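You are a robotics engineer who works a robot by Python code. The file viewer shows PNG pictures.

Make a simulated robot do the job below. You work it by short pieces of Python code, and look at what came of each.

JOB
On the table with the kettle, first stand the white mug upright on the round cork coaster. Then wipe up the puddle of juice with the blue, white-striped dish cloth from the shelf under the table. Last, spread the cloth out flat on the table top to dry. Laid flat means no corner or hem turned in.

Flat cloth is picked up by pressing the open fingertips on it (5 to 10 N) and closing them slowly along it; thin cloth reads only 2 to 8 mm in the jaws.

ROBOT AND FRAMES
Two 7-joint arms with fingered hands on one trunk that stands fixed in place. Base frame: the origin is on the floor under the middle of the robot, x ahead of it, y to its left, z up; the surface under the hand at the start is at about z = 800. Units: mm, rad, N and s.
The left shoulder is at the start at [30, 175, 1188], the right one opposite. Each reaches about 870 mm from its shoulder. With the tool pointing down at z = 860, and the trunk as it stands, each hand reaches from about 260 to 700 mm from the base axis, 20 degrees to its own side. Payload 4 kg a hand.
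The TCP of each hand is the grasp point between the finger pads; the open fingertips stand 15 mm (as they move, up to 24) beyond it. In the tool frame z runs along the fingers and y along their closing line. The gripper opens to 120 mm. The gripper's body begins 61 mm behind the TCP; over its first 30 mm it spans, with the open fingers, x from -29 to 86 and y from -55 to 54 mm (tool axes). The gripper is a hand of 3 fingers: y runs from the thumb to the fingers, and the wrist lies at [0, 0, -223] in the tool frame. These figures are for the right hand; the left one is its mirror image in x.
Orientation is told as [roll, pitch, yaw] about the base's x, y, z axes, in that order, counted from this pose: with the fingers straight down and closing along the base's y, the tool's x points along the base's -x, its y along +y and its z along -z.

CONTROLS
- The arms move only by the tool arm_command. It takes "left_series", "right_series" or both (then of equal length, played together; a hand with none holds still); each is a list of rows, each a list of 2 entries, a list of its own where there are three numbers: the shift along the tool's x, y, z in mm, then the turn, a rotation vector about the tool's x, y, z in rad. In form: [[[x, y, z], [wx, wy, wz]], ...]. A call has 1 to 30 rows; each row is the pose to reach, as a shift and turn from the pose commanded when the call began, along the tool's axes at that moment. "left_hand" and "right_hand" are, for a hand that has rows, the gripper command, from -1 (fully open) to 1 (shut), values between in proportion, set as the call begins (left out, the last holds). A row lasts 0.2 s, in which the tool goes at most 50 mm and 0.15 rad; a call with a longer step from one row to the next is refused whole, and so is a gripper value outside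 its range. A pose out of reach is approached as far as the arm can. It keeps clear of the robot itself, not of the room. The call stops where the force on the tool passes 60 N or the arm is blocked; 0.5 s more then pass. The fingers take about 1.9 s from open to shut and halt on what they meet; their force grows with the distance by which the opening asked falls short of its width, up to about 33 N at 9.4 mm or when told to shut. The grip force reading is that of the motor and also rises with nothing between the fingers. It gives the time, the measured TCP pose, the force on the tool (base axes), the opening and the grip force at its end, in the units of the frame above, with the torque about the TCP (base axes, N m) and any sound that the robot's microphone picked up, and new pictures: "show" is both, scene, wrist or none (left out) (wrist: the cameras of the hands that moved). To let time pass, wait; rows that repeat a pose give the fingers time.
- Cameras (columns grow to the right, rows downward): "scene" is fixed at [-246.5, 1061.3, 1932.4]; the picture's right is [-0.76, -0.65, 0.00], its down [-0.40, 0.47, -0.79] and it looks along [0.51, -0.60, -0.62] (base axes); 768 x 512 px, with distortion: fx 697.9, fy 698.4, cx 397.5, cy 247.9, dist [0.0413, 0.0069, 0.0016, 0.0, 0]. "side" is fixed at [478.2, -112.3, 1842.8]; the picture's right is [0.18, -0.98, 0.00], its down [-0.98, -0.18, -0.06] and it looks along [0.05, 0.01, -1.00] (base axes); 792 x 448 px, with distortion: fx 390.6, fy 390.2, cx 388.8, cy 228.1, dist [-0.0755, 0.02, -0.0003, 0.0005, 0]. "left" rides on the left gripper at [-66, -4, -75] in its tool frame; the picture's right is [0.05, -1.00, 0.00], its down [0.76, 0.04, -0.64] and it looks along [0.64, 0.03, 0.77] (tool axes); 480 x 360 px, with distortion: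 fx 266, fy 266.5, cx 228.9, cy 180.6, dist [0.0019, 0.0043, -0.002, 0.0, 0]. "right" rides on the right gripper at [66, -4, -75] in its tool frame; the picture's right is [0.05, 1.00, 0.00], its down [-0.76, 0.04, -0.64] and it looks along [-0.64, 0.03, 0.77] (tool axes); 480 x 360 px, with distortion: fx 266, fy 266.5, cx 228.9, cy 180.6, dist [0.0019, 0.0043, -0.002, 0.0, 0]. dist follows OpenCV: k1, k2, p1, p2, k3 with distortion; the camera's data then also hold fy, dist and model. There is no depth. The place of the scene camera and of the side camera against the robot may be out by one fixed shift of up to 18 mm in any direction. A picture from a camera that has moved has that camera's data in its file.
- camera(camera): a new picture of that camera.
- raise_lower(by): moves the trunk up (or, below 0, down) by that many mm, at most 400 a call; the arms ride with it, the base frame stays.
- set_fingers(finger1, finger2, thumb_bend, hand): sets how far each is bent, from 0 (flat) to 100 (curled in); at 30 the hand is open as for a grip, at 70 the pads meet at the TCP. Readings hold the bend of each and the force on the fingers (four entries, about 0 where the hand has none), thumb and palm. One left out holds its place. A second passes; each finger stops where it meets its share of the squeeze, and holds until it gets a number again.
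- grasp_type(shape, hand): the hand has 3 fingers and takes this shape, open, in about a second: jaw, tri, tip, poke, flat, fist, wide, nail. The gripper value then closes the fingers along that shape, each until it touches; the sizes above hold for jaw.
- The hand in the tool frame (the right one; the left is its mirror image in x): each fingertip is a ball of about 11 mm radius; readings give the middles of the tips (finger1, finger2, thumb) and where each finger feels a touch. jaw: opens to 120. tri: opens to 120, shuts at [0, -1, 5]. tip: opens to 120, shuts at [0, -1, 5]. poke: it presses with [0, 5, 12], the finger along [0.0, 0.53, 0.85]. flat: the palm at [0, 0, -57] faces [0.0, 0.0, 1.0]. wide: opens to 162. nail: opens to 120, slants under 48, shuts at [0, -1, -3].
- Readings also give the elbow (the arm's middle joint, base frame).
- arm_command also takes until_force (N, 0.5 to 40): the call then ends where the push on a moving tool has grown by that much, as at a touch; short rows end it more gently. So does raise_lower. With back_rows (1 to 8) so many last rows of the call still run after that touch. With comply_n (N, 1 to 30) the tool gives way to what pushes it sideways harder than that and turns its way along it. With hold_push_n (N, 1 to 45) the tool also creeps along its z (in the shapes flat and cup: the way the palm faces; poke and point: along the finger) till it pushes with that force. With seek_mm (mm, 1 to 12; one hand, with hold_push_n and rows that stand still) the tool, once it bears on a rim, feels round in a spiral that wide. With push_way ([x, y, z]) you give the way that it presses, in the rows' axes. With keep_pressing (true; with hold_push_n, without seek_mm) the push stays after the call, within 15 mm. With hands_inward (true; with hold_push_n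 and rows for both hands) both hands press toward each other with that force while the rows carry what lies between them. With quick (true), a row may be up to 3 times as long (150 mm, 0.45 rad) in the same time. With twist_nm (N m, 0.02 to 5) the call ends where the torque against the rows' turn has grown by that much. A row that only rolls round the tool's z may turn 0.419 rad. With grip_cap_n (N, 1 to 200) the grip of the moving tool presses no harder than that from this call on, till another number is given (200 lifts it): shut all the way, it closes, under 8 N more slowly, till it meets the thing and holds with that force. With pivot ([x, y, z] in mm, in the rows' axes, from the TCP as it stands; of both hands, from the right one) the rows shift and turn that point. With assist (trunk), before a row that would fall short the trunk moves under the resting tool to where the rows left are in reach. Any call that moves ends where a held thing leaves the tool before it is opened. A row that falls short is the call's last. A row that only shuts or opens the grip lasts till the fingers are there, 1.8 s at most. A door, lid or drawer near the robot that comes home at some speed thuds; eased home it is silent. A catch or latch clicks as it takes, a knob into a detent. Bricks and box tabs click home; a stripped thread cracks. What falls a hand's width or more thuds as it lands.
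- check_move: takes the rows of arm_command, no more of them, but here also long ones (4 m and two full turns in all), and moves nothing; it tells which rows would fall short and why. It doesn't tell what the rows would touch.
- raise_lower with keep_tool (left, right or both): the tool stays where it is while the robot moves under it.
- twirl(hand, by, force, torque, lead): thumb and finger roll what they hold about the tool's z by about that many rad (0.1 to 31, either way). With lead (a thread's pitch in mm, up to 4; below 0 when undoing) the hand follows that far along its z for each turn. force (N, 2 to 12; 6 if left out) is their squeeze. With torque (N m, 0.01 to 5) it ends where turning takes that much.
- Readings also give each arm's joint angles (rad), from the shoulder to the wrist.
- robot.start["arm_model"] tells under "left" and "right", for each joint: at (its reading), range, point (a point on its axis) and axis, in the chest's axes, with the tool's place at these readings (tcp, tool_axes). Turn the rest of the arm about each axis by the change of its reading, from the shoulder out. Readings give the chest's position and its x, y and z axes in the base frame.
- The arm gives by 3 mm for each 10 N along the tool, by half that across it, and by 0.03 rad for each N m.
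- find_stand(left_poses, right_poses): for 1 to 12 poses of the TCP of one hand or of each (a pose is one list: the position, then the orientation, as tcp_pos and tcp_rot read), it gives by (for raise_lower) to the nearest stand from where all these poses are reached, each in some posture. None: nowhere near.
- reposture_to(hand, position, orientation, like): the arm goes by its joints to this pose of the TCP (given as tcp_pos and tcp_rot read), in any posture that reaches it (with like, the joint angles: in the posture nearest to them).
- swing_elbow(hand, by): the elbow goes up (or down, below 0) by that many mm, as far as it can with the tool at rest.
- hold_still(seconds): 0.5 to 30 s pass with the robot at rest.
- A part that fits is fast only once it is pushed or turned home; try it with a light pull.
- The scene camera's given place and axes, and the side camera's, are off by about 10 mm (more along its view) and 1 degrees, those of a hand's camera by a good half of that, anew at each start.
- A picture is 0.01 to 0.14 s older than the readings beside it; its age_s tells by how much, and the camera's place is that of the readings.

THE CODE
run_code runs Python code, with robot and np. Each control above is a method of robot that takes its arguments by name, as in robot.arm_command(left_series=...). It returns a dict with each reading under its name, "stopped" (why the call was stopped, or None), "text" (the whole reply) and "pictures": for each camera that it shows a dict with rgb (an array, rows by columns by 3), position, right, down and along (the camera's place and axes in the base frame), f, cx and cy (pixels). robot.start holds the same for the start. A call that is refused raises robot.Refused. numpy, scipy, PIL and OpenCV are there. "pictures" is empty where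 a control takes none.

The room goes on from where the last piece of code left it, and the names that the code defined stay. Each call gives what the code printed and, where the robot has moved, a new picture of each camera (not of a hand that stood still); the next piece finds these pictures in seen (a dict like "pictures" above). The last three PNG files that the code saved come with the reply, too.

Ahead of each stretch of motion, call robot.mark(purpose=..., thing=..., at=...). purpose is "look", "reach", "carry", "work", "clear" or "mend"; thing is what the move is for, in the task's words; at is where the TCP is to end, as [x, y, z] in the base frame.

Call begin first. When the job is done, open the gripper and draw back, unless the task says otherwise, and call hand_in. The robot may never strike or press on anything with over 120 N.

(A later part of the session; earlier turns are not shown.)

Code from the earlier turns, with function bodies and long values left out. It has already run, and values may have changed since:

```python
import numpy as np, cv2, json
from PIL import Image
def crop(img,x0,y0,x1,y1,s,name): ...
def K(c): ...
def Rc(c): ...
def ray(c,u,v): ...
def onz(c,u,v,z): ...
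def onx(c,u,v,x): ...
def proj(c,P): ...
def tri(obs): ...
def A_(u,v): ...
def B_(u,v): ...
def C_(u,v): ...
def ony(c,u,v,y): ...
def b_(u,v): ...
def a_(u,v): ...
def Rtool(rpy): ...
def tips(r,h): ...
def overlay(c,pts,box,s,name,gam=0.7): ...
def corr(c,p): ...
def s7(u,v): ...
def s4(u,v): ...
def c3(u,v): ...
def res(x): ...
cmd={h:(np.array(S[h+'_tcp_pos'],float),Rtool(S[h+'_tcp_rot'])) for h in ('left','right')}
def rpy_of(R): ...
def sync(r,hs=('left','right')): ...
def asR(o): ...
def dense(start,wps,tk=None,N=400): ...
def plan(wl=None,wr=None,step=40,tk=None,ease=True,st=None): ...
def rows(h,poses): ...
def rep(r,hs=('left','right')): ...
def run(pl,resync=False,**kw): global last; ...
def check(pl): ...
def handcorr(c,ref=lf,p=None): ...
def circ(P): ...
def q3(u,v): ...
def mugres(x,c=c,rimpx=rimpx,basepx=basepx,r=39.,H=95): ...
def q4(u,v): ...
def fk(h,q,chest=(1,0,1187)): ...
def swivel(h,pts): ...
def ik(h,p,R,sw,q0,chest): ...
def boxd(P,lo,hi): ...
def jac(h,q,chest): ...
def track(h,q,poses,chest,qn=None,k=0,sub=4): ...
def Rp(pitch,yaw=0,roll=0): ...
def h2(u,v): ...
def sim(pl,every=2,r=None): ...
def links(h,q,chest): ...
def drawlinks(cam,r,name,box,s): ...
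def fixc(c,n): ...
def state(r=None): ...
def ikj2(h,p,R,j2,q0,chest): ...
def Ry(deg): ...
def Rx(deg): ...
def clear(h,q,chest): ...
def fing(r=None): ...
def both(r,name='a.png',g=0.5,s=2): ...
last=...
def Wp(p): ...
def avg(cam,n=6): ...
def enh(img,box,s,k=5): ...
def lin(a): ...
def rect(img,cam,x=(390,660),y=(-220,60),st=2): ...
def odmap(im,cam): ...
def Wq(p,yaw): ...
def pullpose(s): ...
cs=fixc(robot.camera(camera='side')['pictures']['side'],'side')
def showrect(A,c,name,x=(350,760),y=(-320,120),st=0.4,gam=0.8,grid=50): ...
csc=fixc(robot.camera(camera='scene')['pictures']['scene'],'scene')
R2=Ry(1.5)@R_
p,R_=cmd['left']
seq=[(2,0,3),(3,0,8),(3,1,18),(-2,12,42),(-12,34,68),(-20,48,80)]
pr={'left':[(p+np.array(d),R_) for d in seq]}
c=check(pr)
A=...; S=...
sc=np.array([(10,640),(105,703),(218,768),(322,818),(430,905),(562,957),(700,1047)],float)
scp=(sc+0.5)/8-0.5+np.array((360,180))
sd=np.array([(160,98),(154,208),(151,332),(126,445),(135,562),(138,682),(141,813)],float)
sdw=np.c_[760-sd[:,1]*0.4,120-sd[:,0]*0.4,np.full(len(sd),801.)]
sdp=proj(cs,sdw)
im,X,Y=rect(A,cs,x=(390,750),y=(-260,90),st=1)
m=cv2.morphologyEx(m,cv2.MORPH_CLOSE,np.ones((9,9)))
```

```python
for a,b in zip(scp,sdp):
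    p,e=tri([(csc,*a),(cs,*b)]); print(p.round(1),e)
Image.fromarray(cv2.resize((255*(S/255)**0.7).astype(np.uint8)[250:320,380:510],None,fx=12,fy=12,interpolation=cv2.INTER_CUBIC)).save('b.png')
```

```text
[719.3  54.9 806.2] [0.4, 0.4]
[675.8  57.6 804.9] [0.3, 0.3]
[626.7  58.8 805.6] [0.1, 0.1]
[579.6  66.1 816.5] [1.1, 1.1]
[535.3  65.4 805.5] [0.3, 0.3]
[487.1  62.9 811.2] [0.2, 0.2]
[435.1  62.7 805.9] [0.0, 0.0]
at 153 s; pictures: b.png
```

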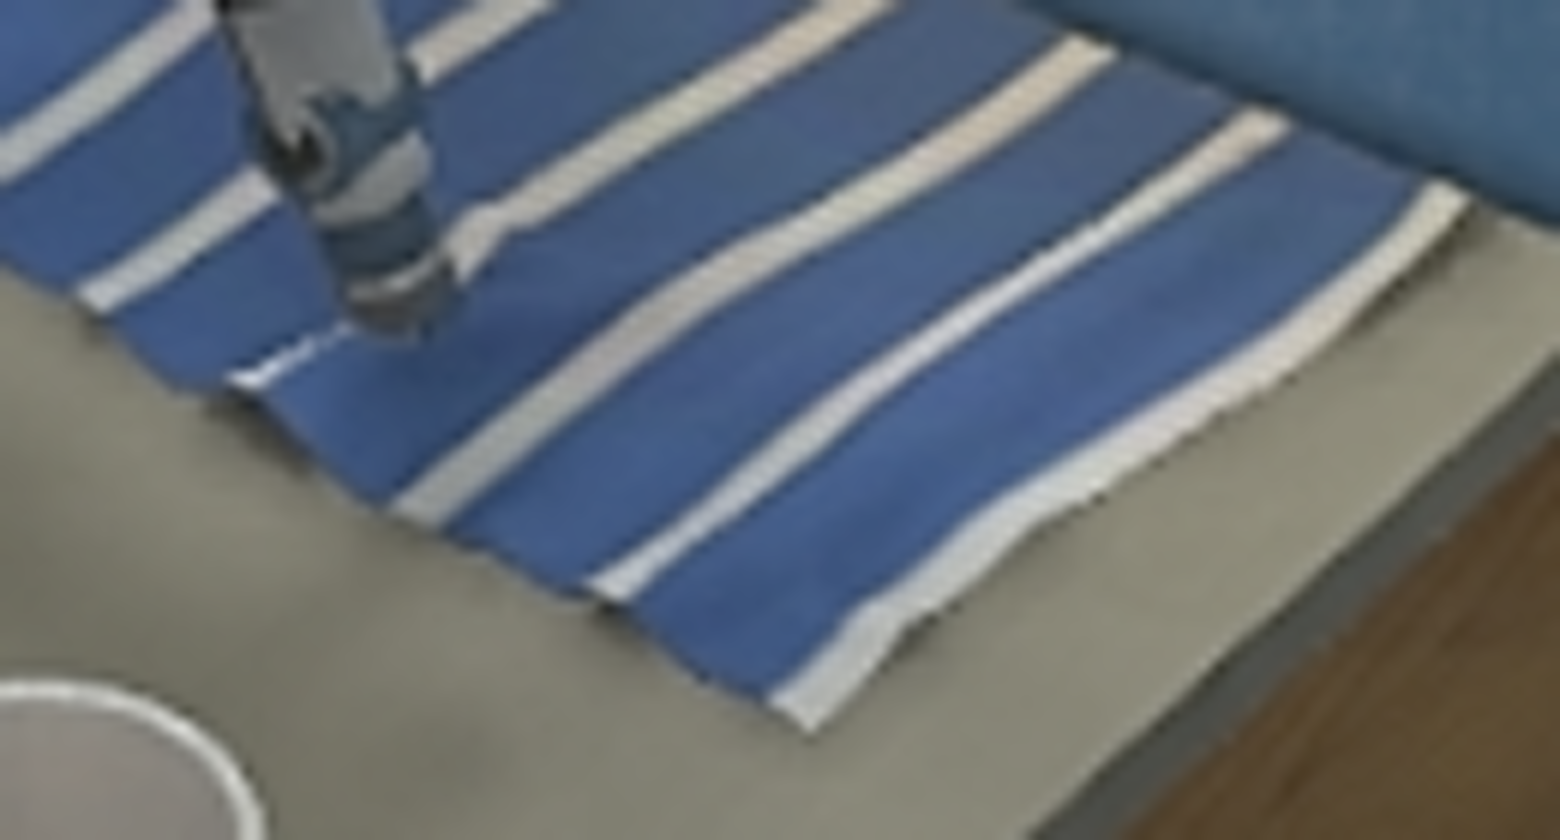

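```python
sync(last)
Rt=Wq(-8,-85); th=np.array((0,-71.5,3.2))
def tcp_for(t): return np.array(t,float)-Rt@th
pa=plan(wl=[(tcp_for((470,52,850)),Rt),(tcp_for((456,42,821)),Rt)],step=30)
print([np.round(p[0]).tolist() for p in pa['left']])
c=check(pa)
if 'every row is in reach' in c['text']:
    robot.mark(purpose='reach',thing='dish cloth',at=tcp_for((456,42,813)).round().tolist())
    r=run(pa)
    p,R_=cmd['left']
    r=run({'left':[(p+np.array((0,0,-d)),R_) for d in (3,6,9,12,14)]},until_force=3,show='wrist',resync=True); fing(r); print(r['left_moment'])
```

```text
[[586.0, 86.0, 889.0], [564.0, 73.0, 881.0], [544.0, 61.0, 867.0], [530.0, 51.0, 846.0], [526.0, 48.0, 834.0]]
every row is in reach
left fingertips at the last pose, as now bent (base frame): [[597.0, 39.0, 839.0], [595.0, 69.0, 839.0], [457.0, 42.0, 822.0]]
t 154.7 stopped: None chest [1.5, 1.1, 1196.9]
  left [524.4, 48.6, 834.1] [  7.91  -0.57 -85.14] F [0.4, 0.5, -0.3] open 119.2 grip 0.0 elbow [352.2, 260.9, 1230.7]
  | left joints allow a turn about the tool's z of: [4.189, -1.745]
t 156.2 stopped: stopped in row 5 (left hand): the force on the tool changed by as much as was asked; the commanded pose now lies on the row's line, as far along as the tool got chest [1.2, 1.1, 1196.9]
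  left [525.7, 49.2, 824.7] [  7.68  -0.52 -85.2 ] F [0.3, -0.3, 0.7] open 119.1 grip 0.0 elbow [352.6, 257.3, 1225.1]
  | left joints allow a turn about the tool's z of: [4.189, -1.745] | stopped in row 5 (left hand): the force on the tool changed by as much as was asked; the commanded pose now lies on the row's line, as far along as the tool got
left [0.0, 0.0, 0.1, 0.0, 0.1, 0.0] [[-14.9, 69.7, 4.7], [15.4, 69.6, 4.8], [0.1, -71.7, 2.9]] None [[596.4, 40.2, 829.5], [593.8, 70.4, 829.1], [455.3, 43.3, 812.2]]
right [0.1, 0.0, 0.0, 0.0, 0.0, 0.0] [[15.0, 35.1, 5.4], [-16.1, 33.9, 4.0], [0.0, -36.0, 4.0]] None [[627.6, -288.8, 862.7], [628.7, -319.9, 864.2], [557.8, -308.9, 865.1]]
[0.02, 0.04, 0.0]
at 156 s; pictures: scene, left, side
```

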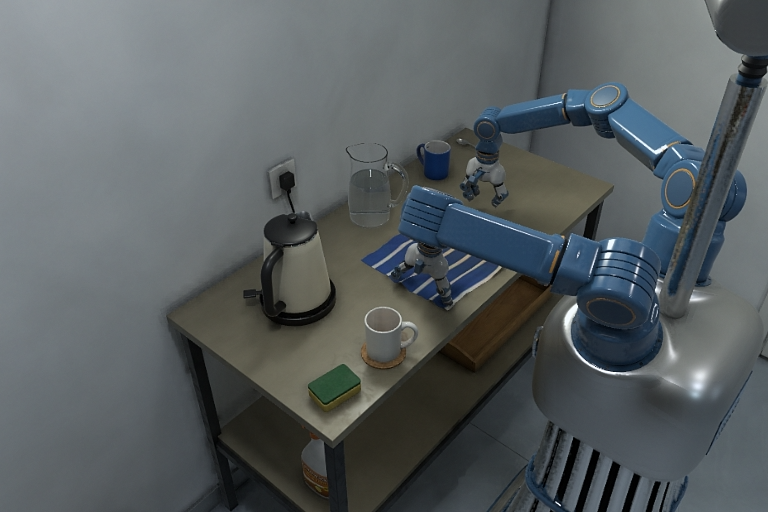

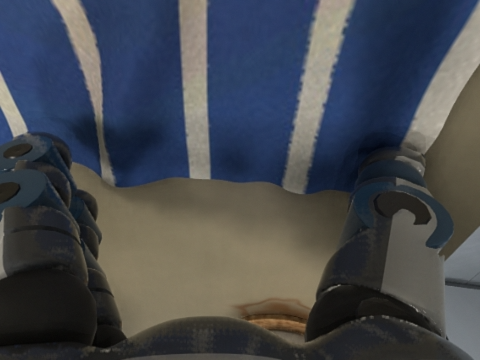

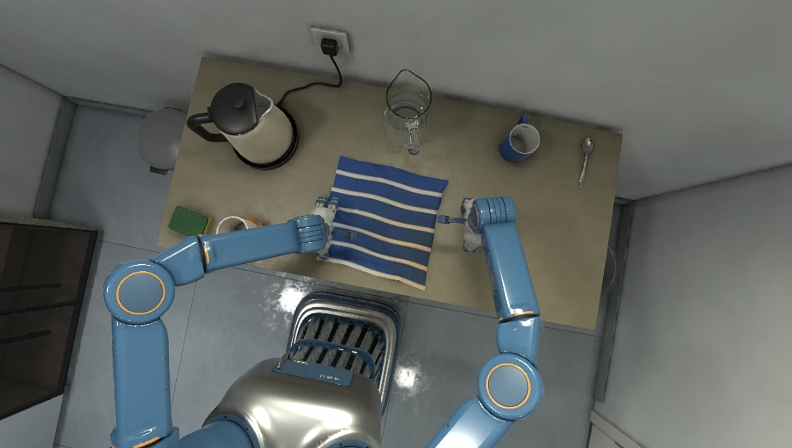

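```python
p,R_=cmd['left']
robot.mark(purpose='work',thing='dish cloth',at=(p+np.array((-19,7,0))).round().tolist())
r=run({'left':[(p+np.array((-19*s,7*s,-1)),R_) for s in (0,0.1,0.3,0.5,0.7,0.9,1)]},hold_push_n=4,show='wrist',resync=True); fing(r)
A=avg('side',6); showrect(A,cs,'a.png')
```

```text
t 158.1 stopped: None chest [1.2, 0.9, 1196.9]
  left [508.5, 54.2, 824.1] [  7.51  -1.09 -85.08] F [1.4, -0.7, 2.5] open 117.8 grip 0.1 elbow [349.8, 268.1, 1230.2]
  | left joints allow a turn about the tool's z of: [4.363, -1.571]
left [0.1, 0.0, 0.1, 0.0, 0.0, 0.0] [[-14.9, 69.7, 4.7], [15.4, 69.6, 4.8], [-0.2, -71.8, 2.3]] None [[579.2, 45.4, 828.8], [576.5, 75.6, 828.1], [437.9, 47.7, 812.4]]
right [0.0, 0.1, 0.0, 0.0, 0.0, 0.1] [[15.0, 35.1, 5.4], [-16.1, 33.9, 4.0], [0.0, -36.0, 4.0]] None [[627.5, -289.0, 862.6], [628.6, -320.1, 864.1], [557.7, -309.1, 865.0]]
at 158 s; pictures: scene, left, side, a.png
```

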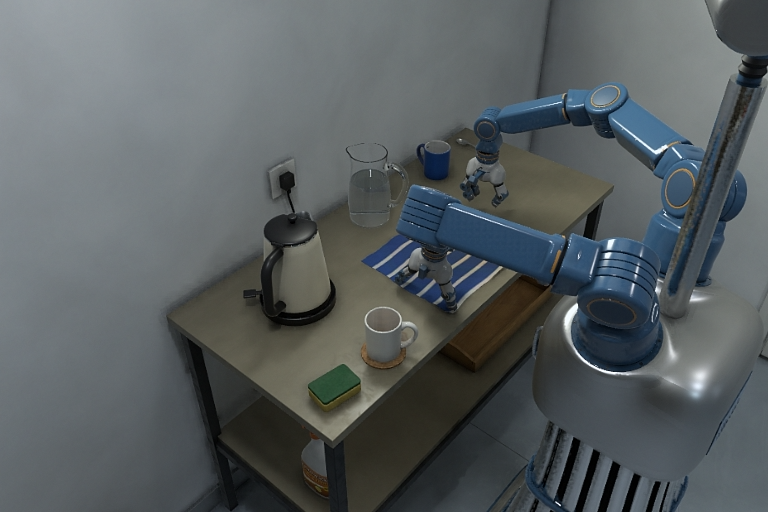

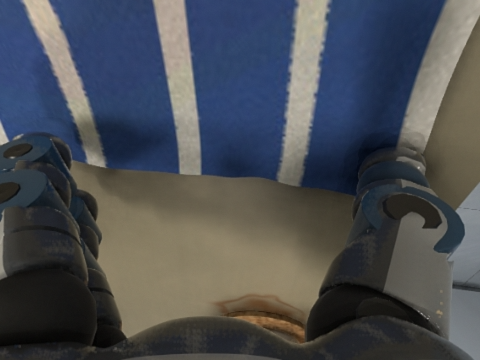

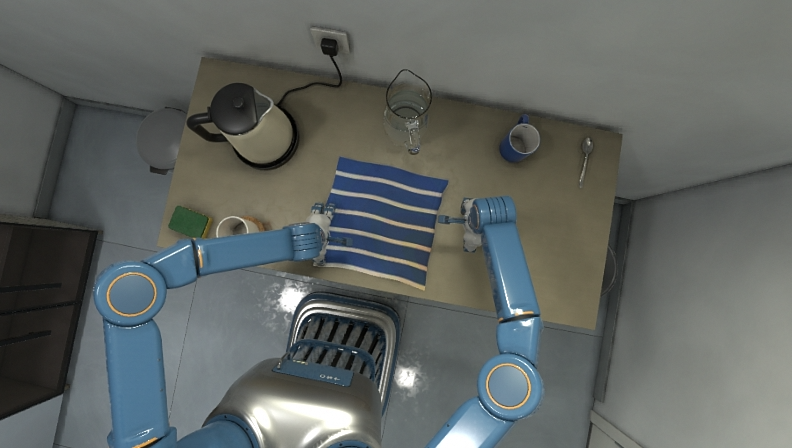

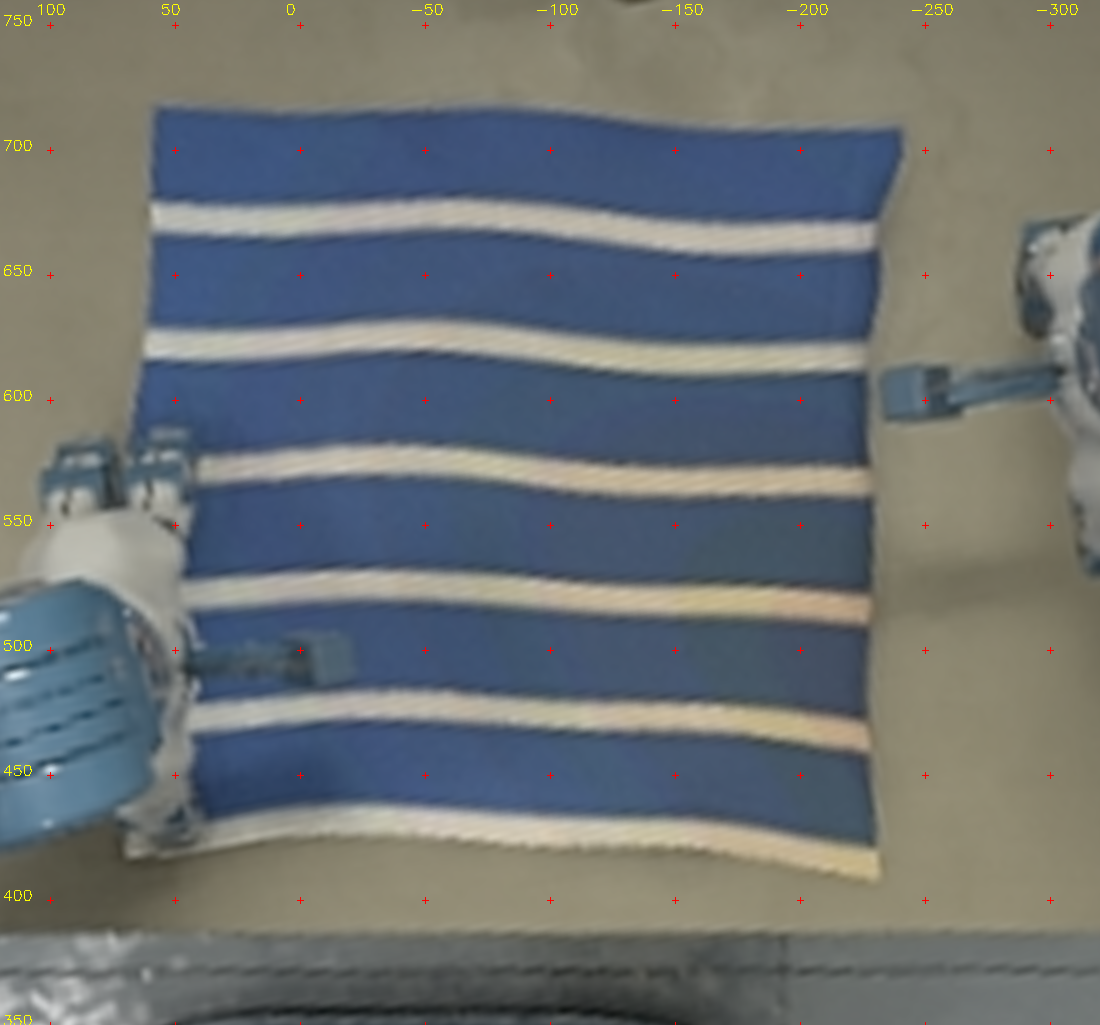

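```python
p,R_=cmd['left']; q,Q_=cmd['right']
pc=plan(wl=[(p+np.array((0,0,45)),R_),((450,100,965),Wq(-4,-70)),((350,190,1030),Wq(0,-50))],
        wr=[(q+np.array((-15,-2,35)),Q_),((490,-315,975),Wq(0,-72)),((370,-310,1030),Wq(0,-55))],step=42)
for h in pc: print([np.round(x[0]).tolist() for x in pc[h]])
c=check(pc)
if 'every row is in reach' in c['text']:
    robot.mark(purpose='clear',thing='dish cloth',at=[350,190,1030])
    r=run(pc,left_hand=-1,right_hand=-1)
    A=avg('side',8); showrect(A,cs,'a.png',x=(350,800),y=(-320,340),st=0.5)
    S=avg('scene',8)
    Image.fromarray(cv2.resize((255*(S/255)**0.7).astype(np.uint8)[180:380,320:580],None,fx=6,fy=6,interpolation=cv2.INTER_CUBIC)).save('b.png')
```

```text
[[508.0, 54.0, 845.0], [507.0, 56.0, 884.0], [490.0, 68.0, 918.0], [468.0, 86.0, 947.0], [443.0, 106.0, 972.0], [418.0, 127.0, 993.0], [391.0, 152.0, 1012.0], [364.0, 177.0, 1025.0], [350.0, 190.0, 1030.0]]
[[588.0, -307.0, 886.0], [569.0, -310.0, 917.0], [543.0, -312.0, 941.0], [514.0, -314.0, 960.0], [483.0, -315.0, 979.0], [451.0, -315.0, 997.0], [418.0, -313.0, 1012.0], [386.0, -311.0, 1025.0], [370.0, -310.0, 1030.0]]
every row is in reach
left fingertips at the last pose, as now bent (base frame): [[411.0, 224.0, 1023.0], [391.0, 247.0, 1023.0], [292.0, 144.0, 1025.0]]
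right fingertips at the last pose, as now bent (base frame): [[391.0, -277.0, 1025.0], [407.0, -302.0, 1026.0], [341.0, -330.0, 1026.0]]
t 160.4 stopped: None chest [1.5, 1.2, 1196.9]
  left [346.6, 190.1, 1028.5] [  0.74  -0.17 -50.13] F [0.3, 0.2, -1.1] open 119.1 grip 0.0 elbow [169.3, 359.7, 1442.1]
  right [370.8, -308.8, 1030.9] [  0.11  -0.11 -55.41] F [-1.2, 0.1, 0.1] open 119.3 grip 0.1 elbow [124.5, -417.8, 1405.8]
  | left joints allow a turn about the tool's z of: [4.887, -1.571] | right joints allow a turn about the tool's z of: [3.316, -3.142]
at 160 s; pictures: scene, right, left, side, a.png, b.png
```

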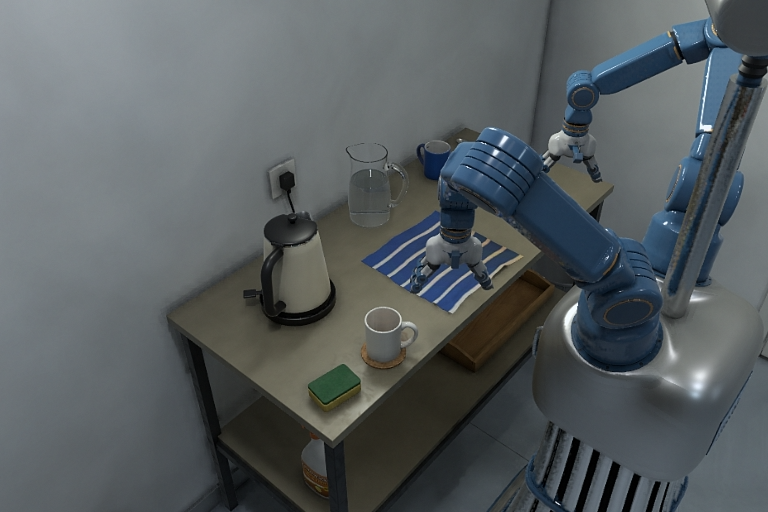

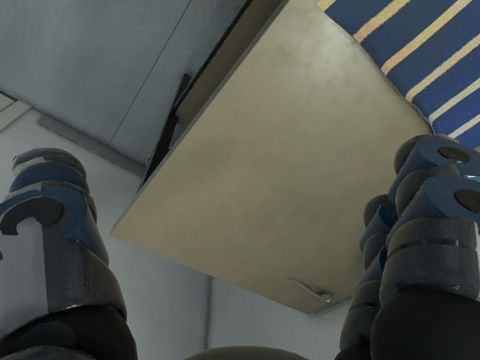

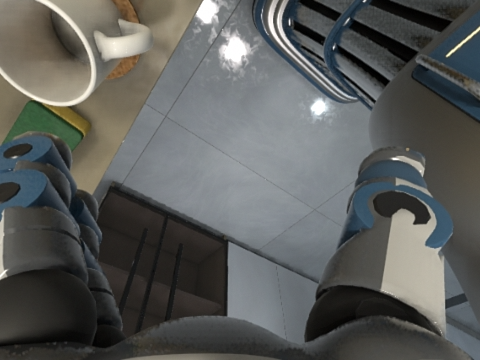

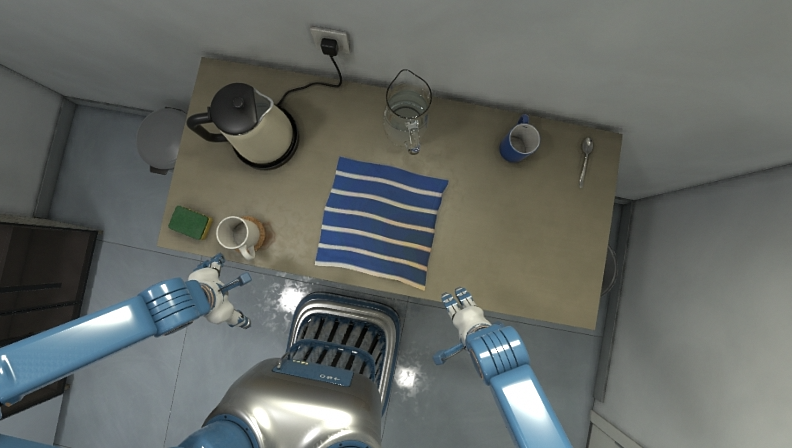

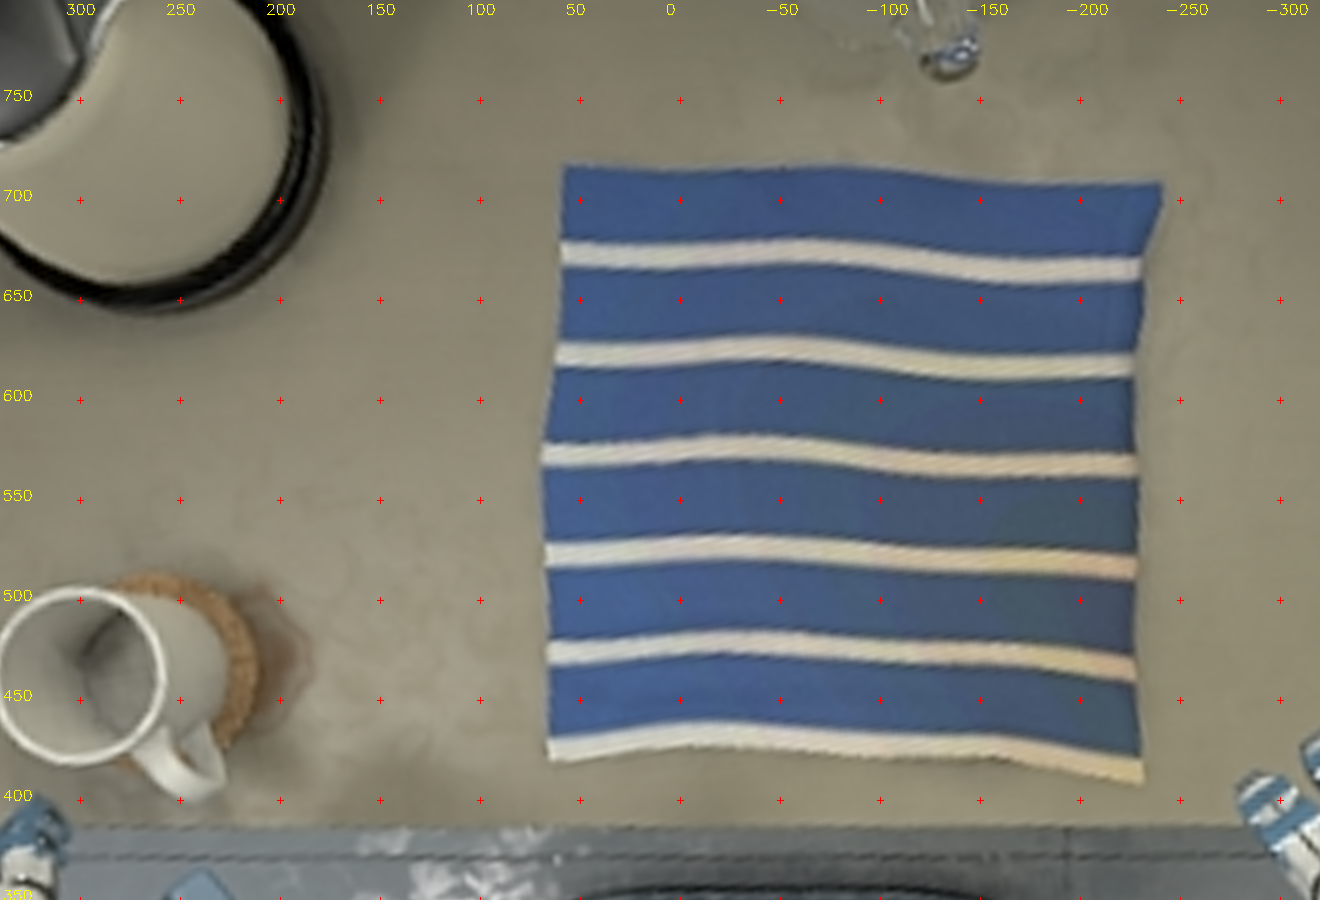

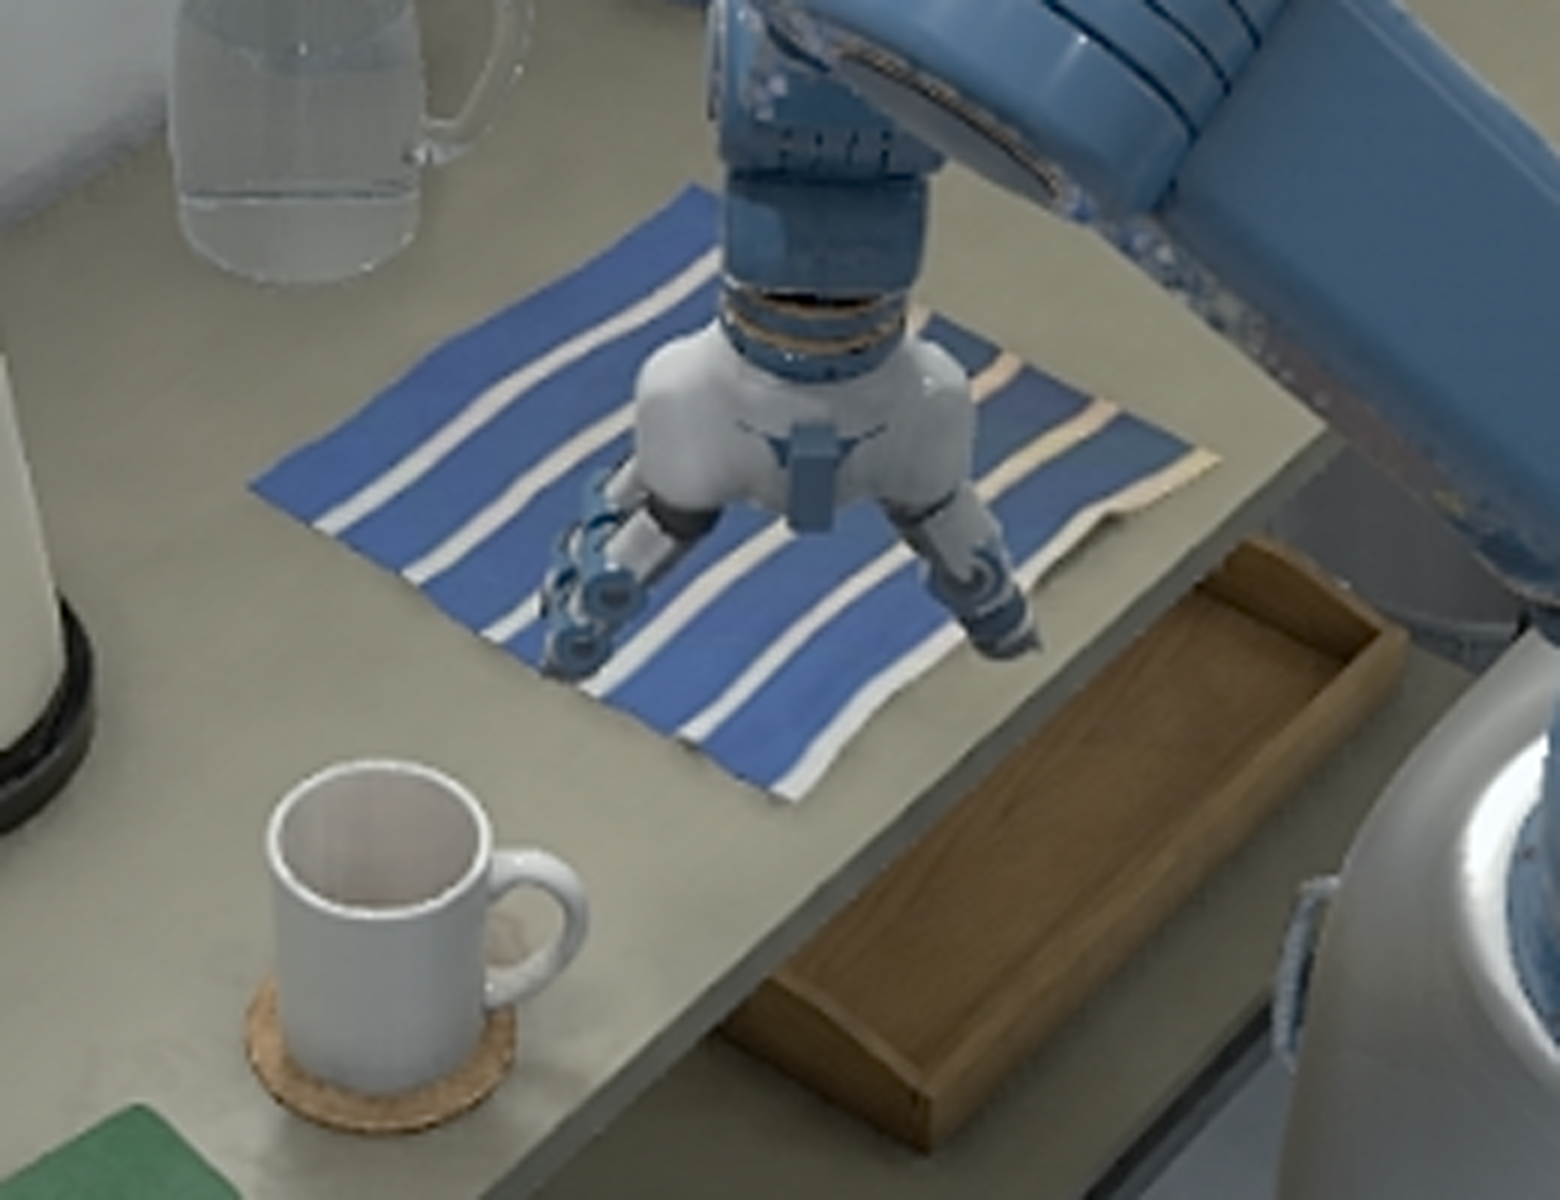

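```python
Rr=avg('right',8); cr=robot.camera(camera='right')['pictures']['right']
Image.fromarray(cv2.resize((255*(Rr/255)**0.7).astype(np.uint8)[0:170,300:480],None,fx=7,fy=7,interpolation=cv2.INTER_CUBIC)).save('a.png')
s0=robot.start['pictures']['side']['rgb']
Image.fromarray(cv2.resize(np.vstack([s0[40:340,140:640],A.astype(np.uint8)[40:340,140:640]]),None,fx=2.5,fy=2.5,interpolation=cv2.INTER_CUBIC)).save('b.png')
Image.fromarray(cv2.resize((255*(A/255)**0.7).astype(np.uint8)[170:300,385:470],None,fx=10,fy=10,interpolation=cv2.INTER_CUBIC)).save('c.png')
print(cr['position'])
```

```text
[ 328.5 -256.9 1106. ]
at 160 s; pictures: a.png, b.png, c.png
```

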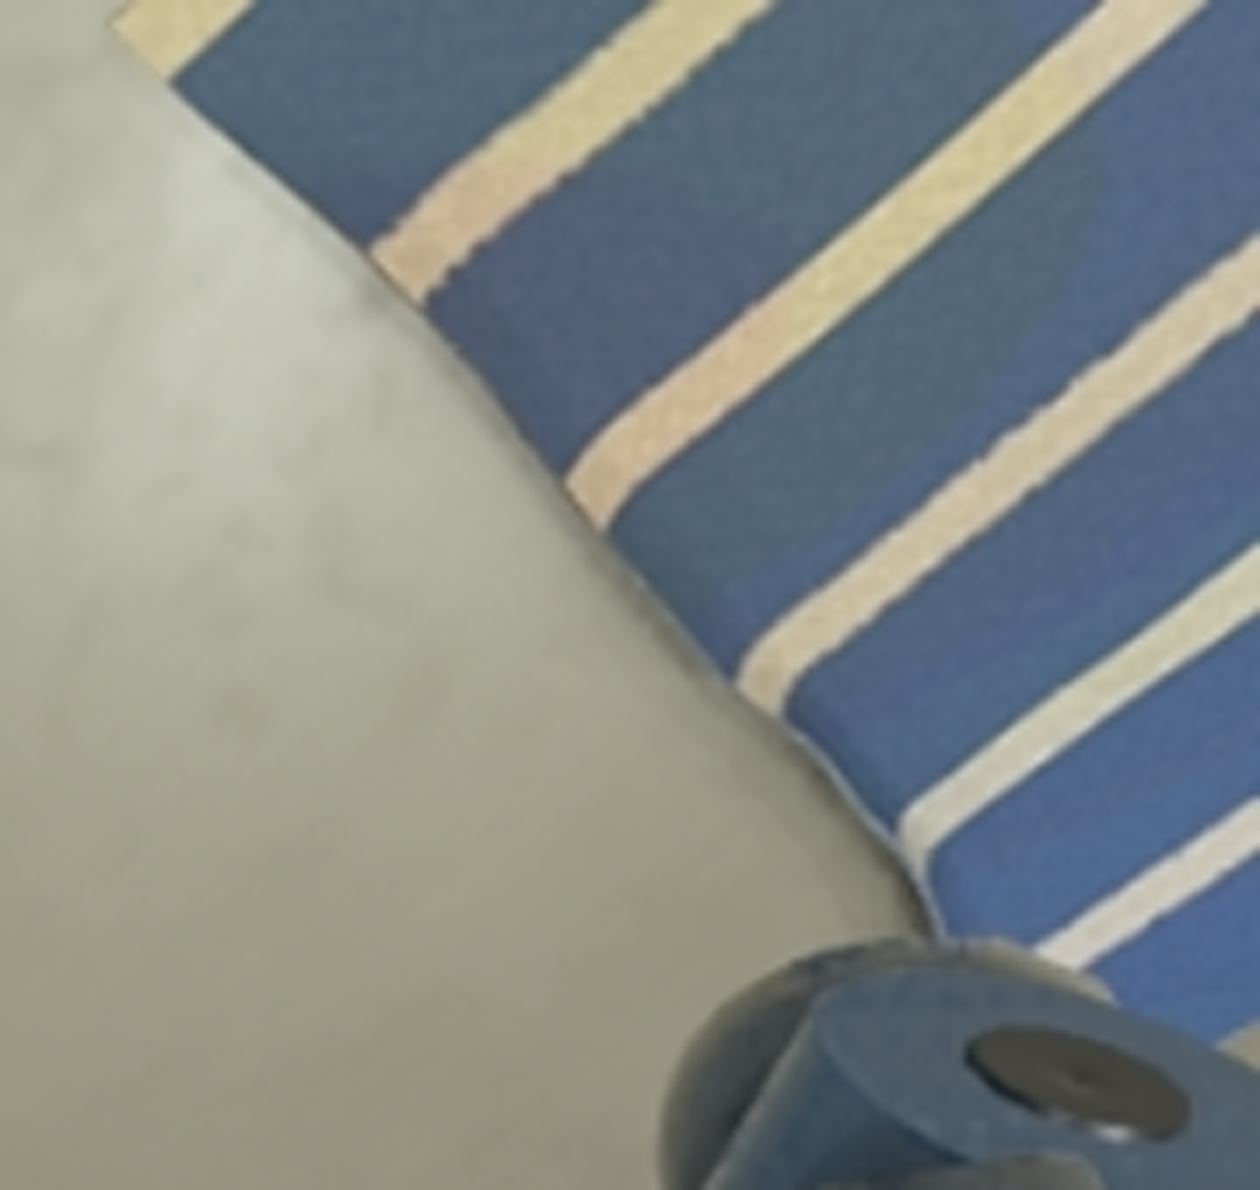

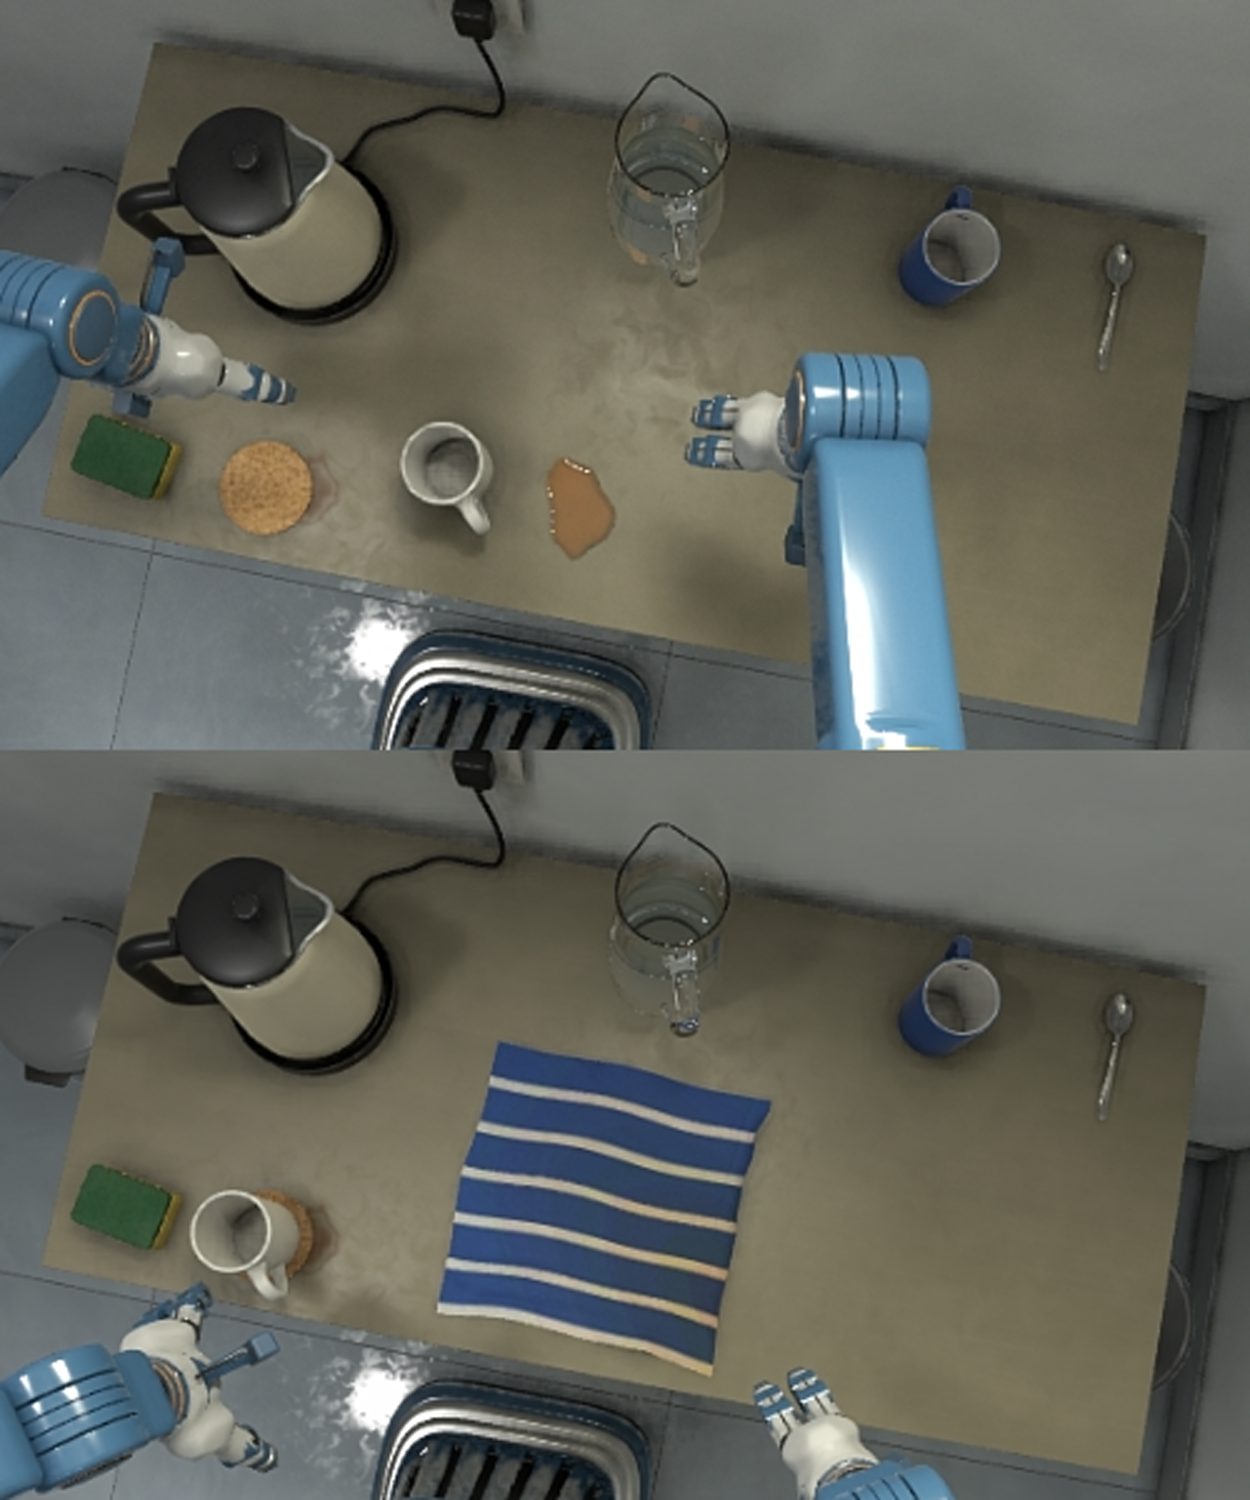

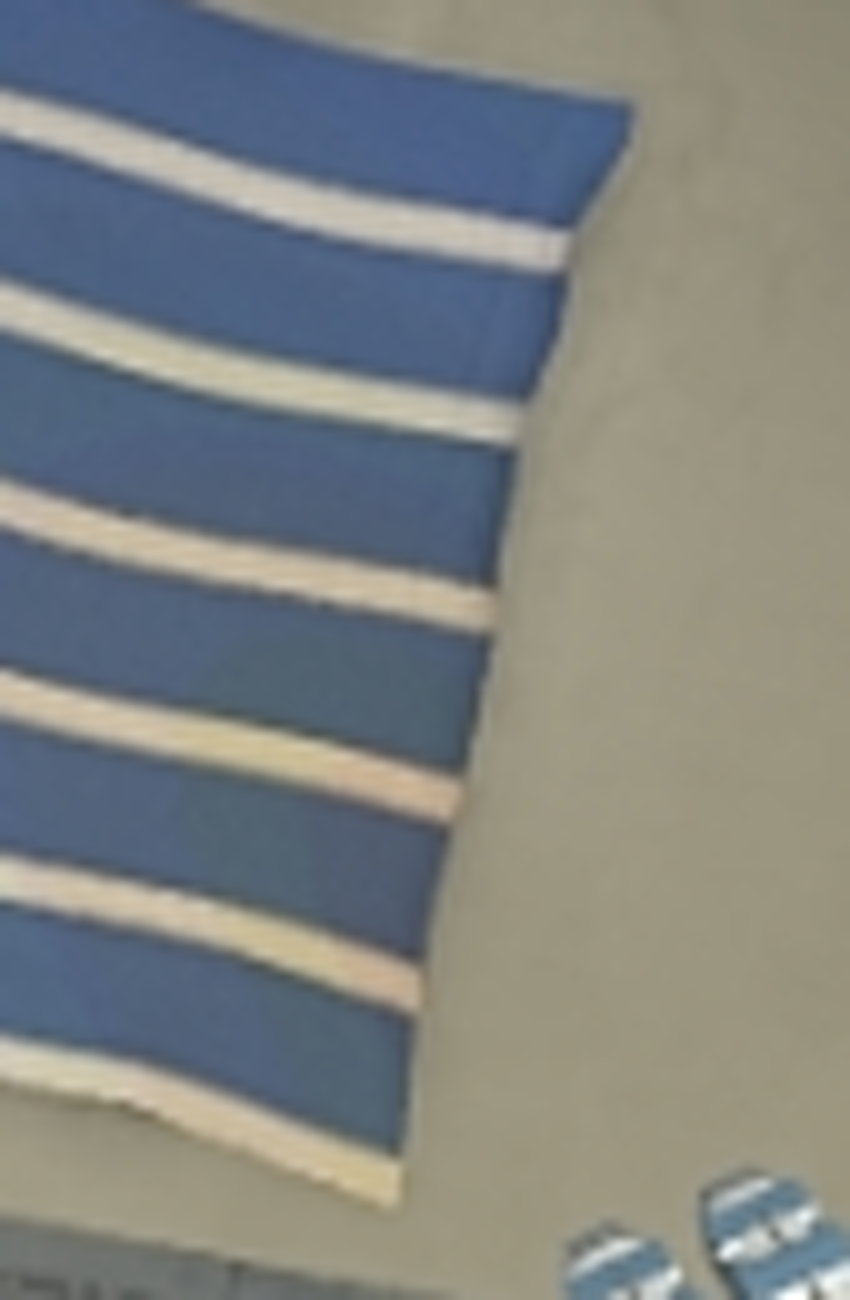

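```python
rw=np.array([(110,25),(398,277),(586,506),(762,700),(915,865)],float); rwp=(rw+.5)/7-.5+np.array((300,0))
sd=np.array([(402,1210),(420,992),(457,803),(493,613),(522,425)],float); sdp=(sd+.5)/10-.5+np.array((385,170))
for a,b in zip(rwp,sdp):
    p,e=tri([(cr,*a),(cs,*b)]); print(p.round(1),e)
# inner reference points on the same stripes
showrect(Rr,cr,'a.png',x=(390,720),y=(-280,-120),st=0.3,gam=0.7,grid=25)
```

```text
[ 410.4 -233.3  819.3] [2.2, 2.2]
[ 466.2 -227.8  816.8] [2.2, 2.2]
[ 516.2 -228.7  815.7] [2.4, 2.4]
[ 566.5 -228.6  816.1] [2.1, 2.1]
[ 616.7 -227.6  815.2] [2.5, 2.5]
at 160 s; pictures: a.png
```

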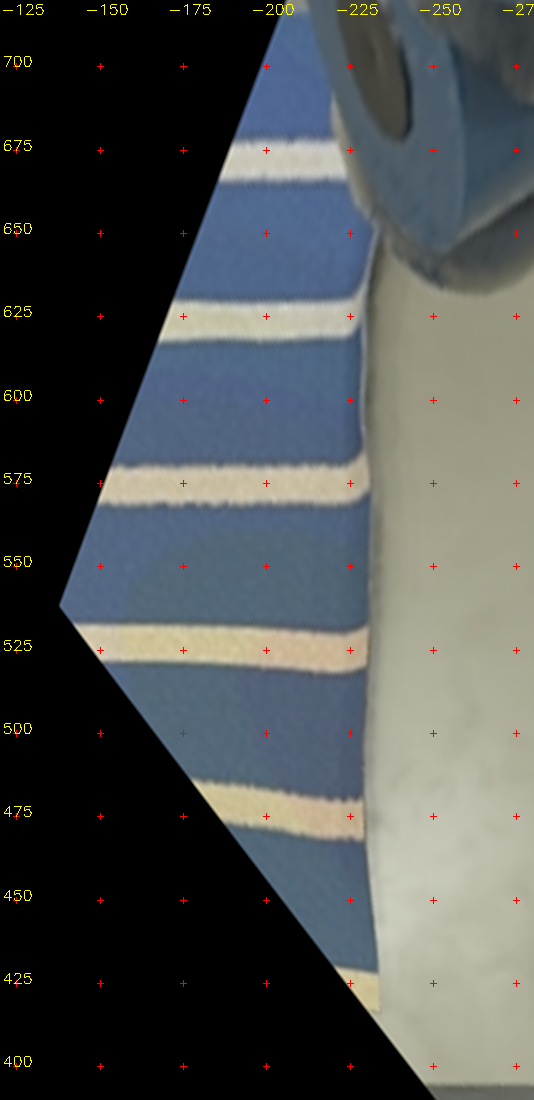

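```python
Rf=Rx(-8)@Wq(0,0); fm=np.array((0,70.5,4.8))
def tcp_f(t): return np.array(t,float)-Rf@fm
pa=plan(wr=[((520,-285,940),Rx(-4)@Wq(0,-22)),(tcp_f((615,-198,858)),Rf),(tcp_f((622,-203,828)),Rf)],step=42)
print([np.round(p[0]).tolist() for p in pa['right']])
c=check(pa)
if 'every row is in reach' in c['text']:
    robot.mark(purpose='reach',thing='dish cloth',at=tcp_f((622,-203,828)).round().tolist())
    r=run(pa,show='wrist'); fing(r)
    Image.fromarray(cv2.resize((255*(r['pictures']['right']['rgb']/255)**0.7).astype(np.uint8),None,fx=3,fy=3,interpolation=cv2.INTER_CUBIC)).save('a.png')
```

```text
[[386.0, -307.0, 1021.0], [417.0, -302.0, 1004.0], [448.0, -297.0, 985.0], [479.0, -292.0, 967.0], [508.0, -287.0, 948.0], [539.0, -281.0, 929.0], [574.0, -274.0, 911.0], [602.0, -269.0, 890.0], [619.0, -268.0, 861.0], [622.0, -272.0, 843.0]]
every row is in reach
right fingertips at the last pose, as now bent (base frame): [[608.0, -202.0, 828.0], [638.0, -203.0, 828.0], [623.0, -344.0, 850.0]]
t 162.9 stopped: None chest [1.2, 1.3, 1197.3]
  right [623.8, -271.0, 844.3] [-8.19  0.06 -0.17] F [0.4, -0.1, -0.4] open 119.2 grip 0.0 elbow [341.9, -302.2, 1169.4]
  | right joints allow a turn about the tool's z of: [4.189, -1.745]
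left [0.0, 0.0, 0.0, 0.0, 0.0, 0.1] [[-14.9, 69.7, 4.7], [15.4, 69.6, 4.8], [0.3, -72.6, 3.0]] None [[409.9, 223.5, 1024.2], [390.4, 246.7, 1024.1], [290.9, 143.9, 1024.9]]
right [0.0, 0.0, 0.1, 0.0, 0.1, 0.0] [[15.2, 71.4, 5.5], [-15.0, 69.9, 5.1], [0.4, -71.8, 3.4]] None [[608.8, -201.1, 828.7], [639.0, -202.6, 829.3], [623.2, -342.6, 851.2]]
at 163 s; pictures: scene, right, side, a.png
```

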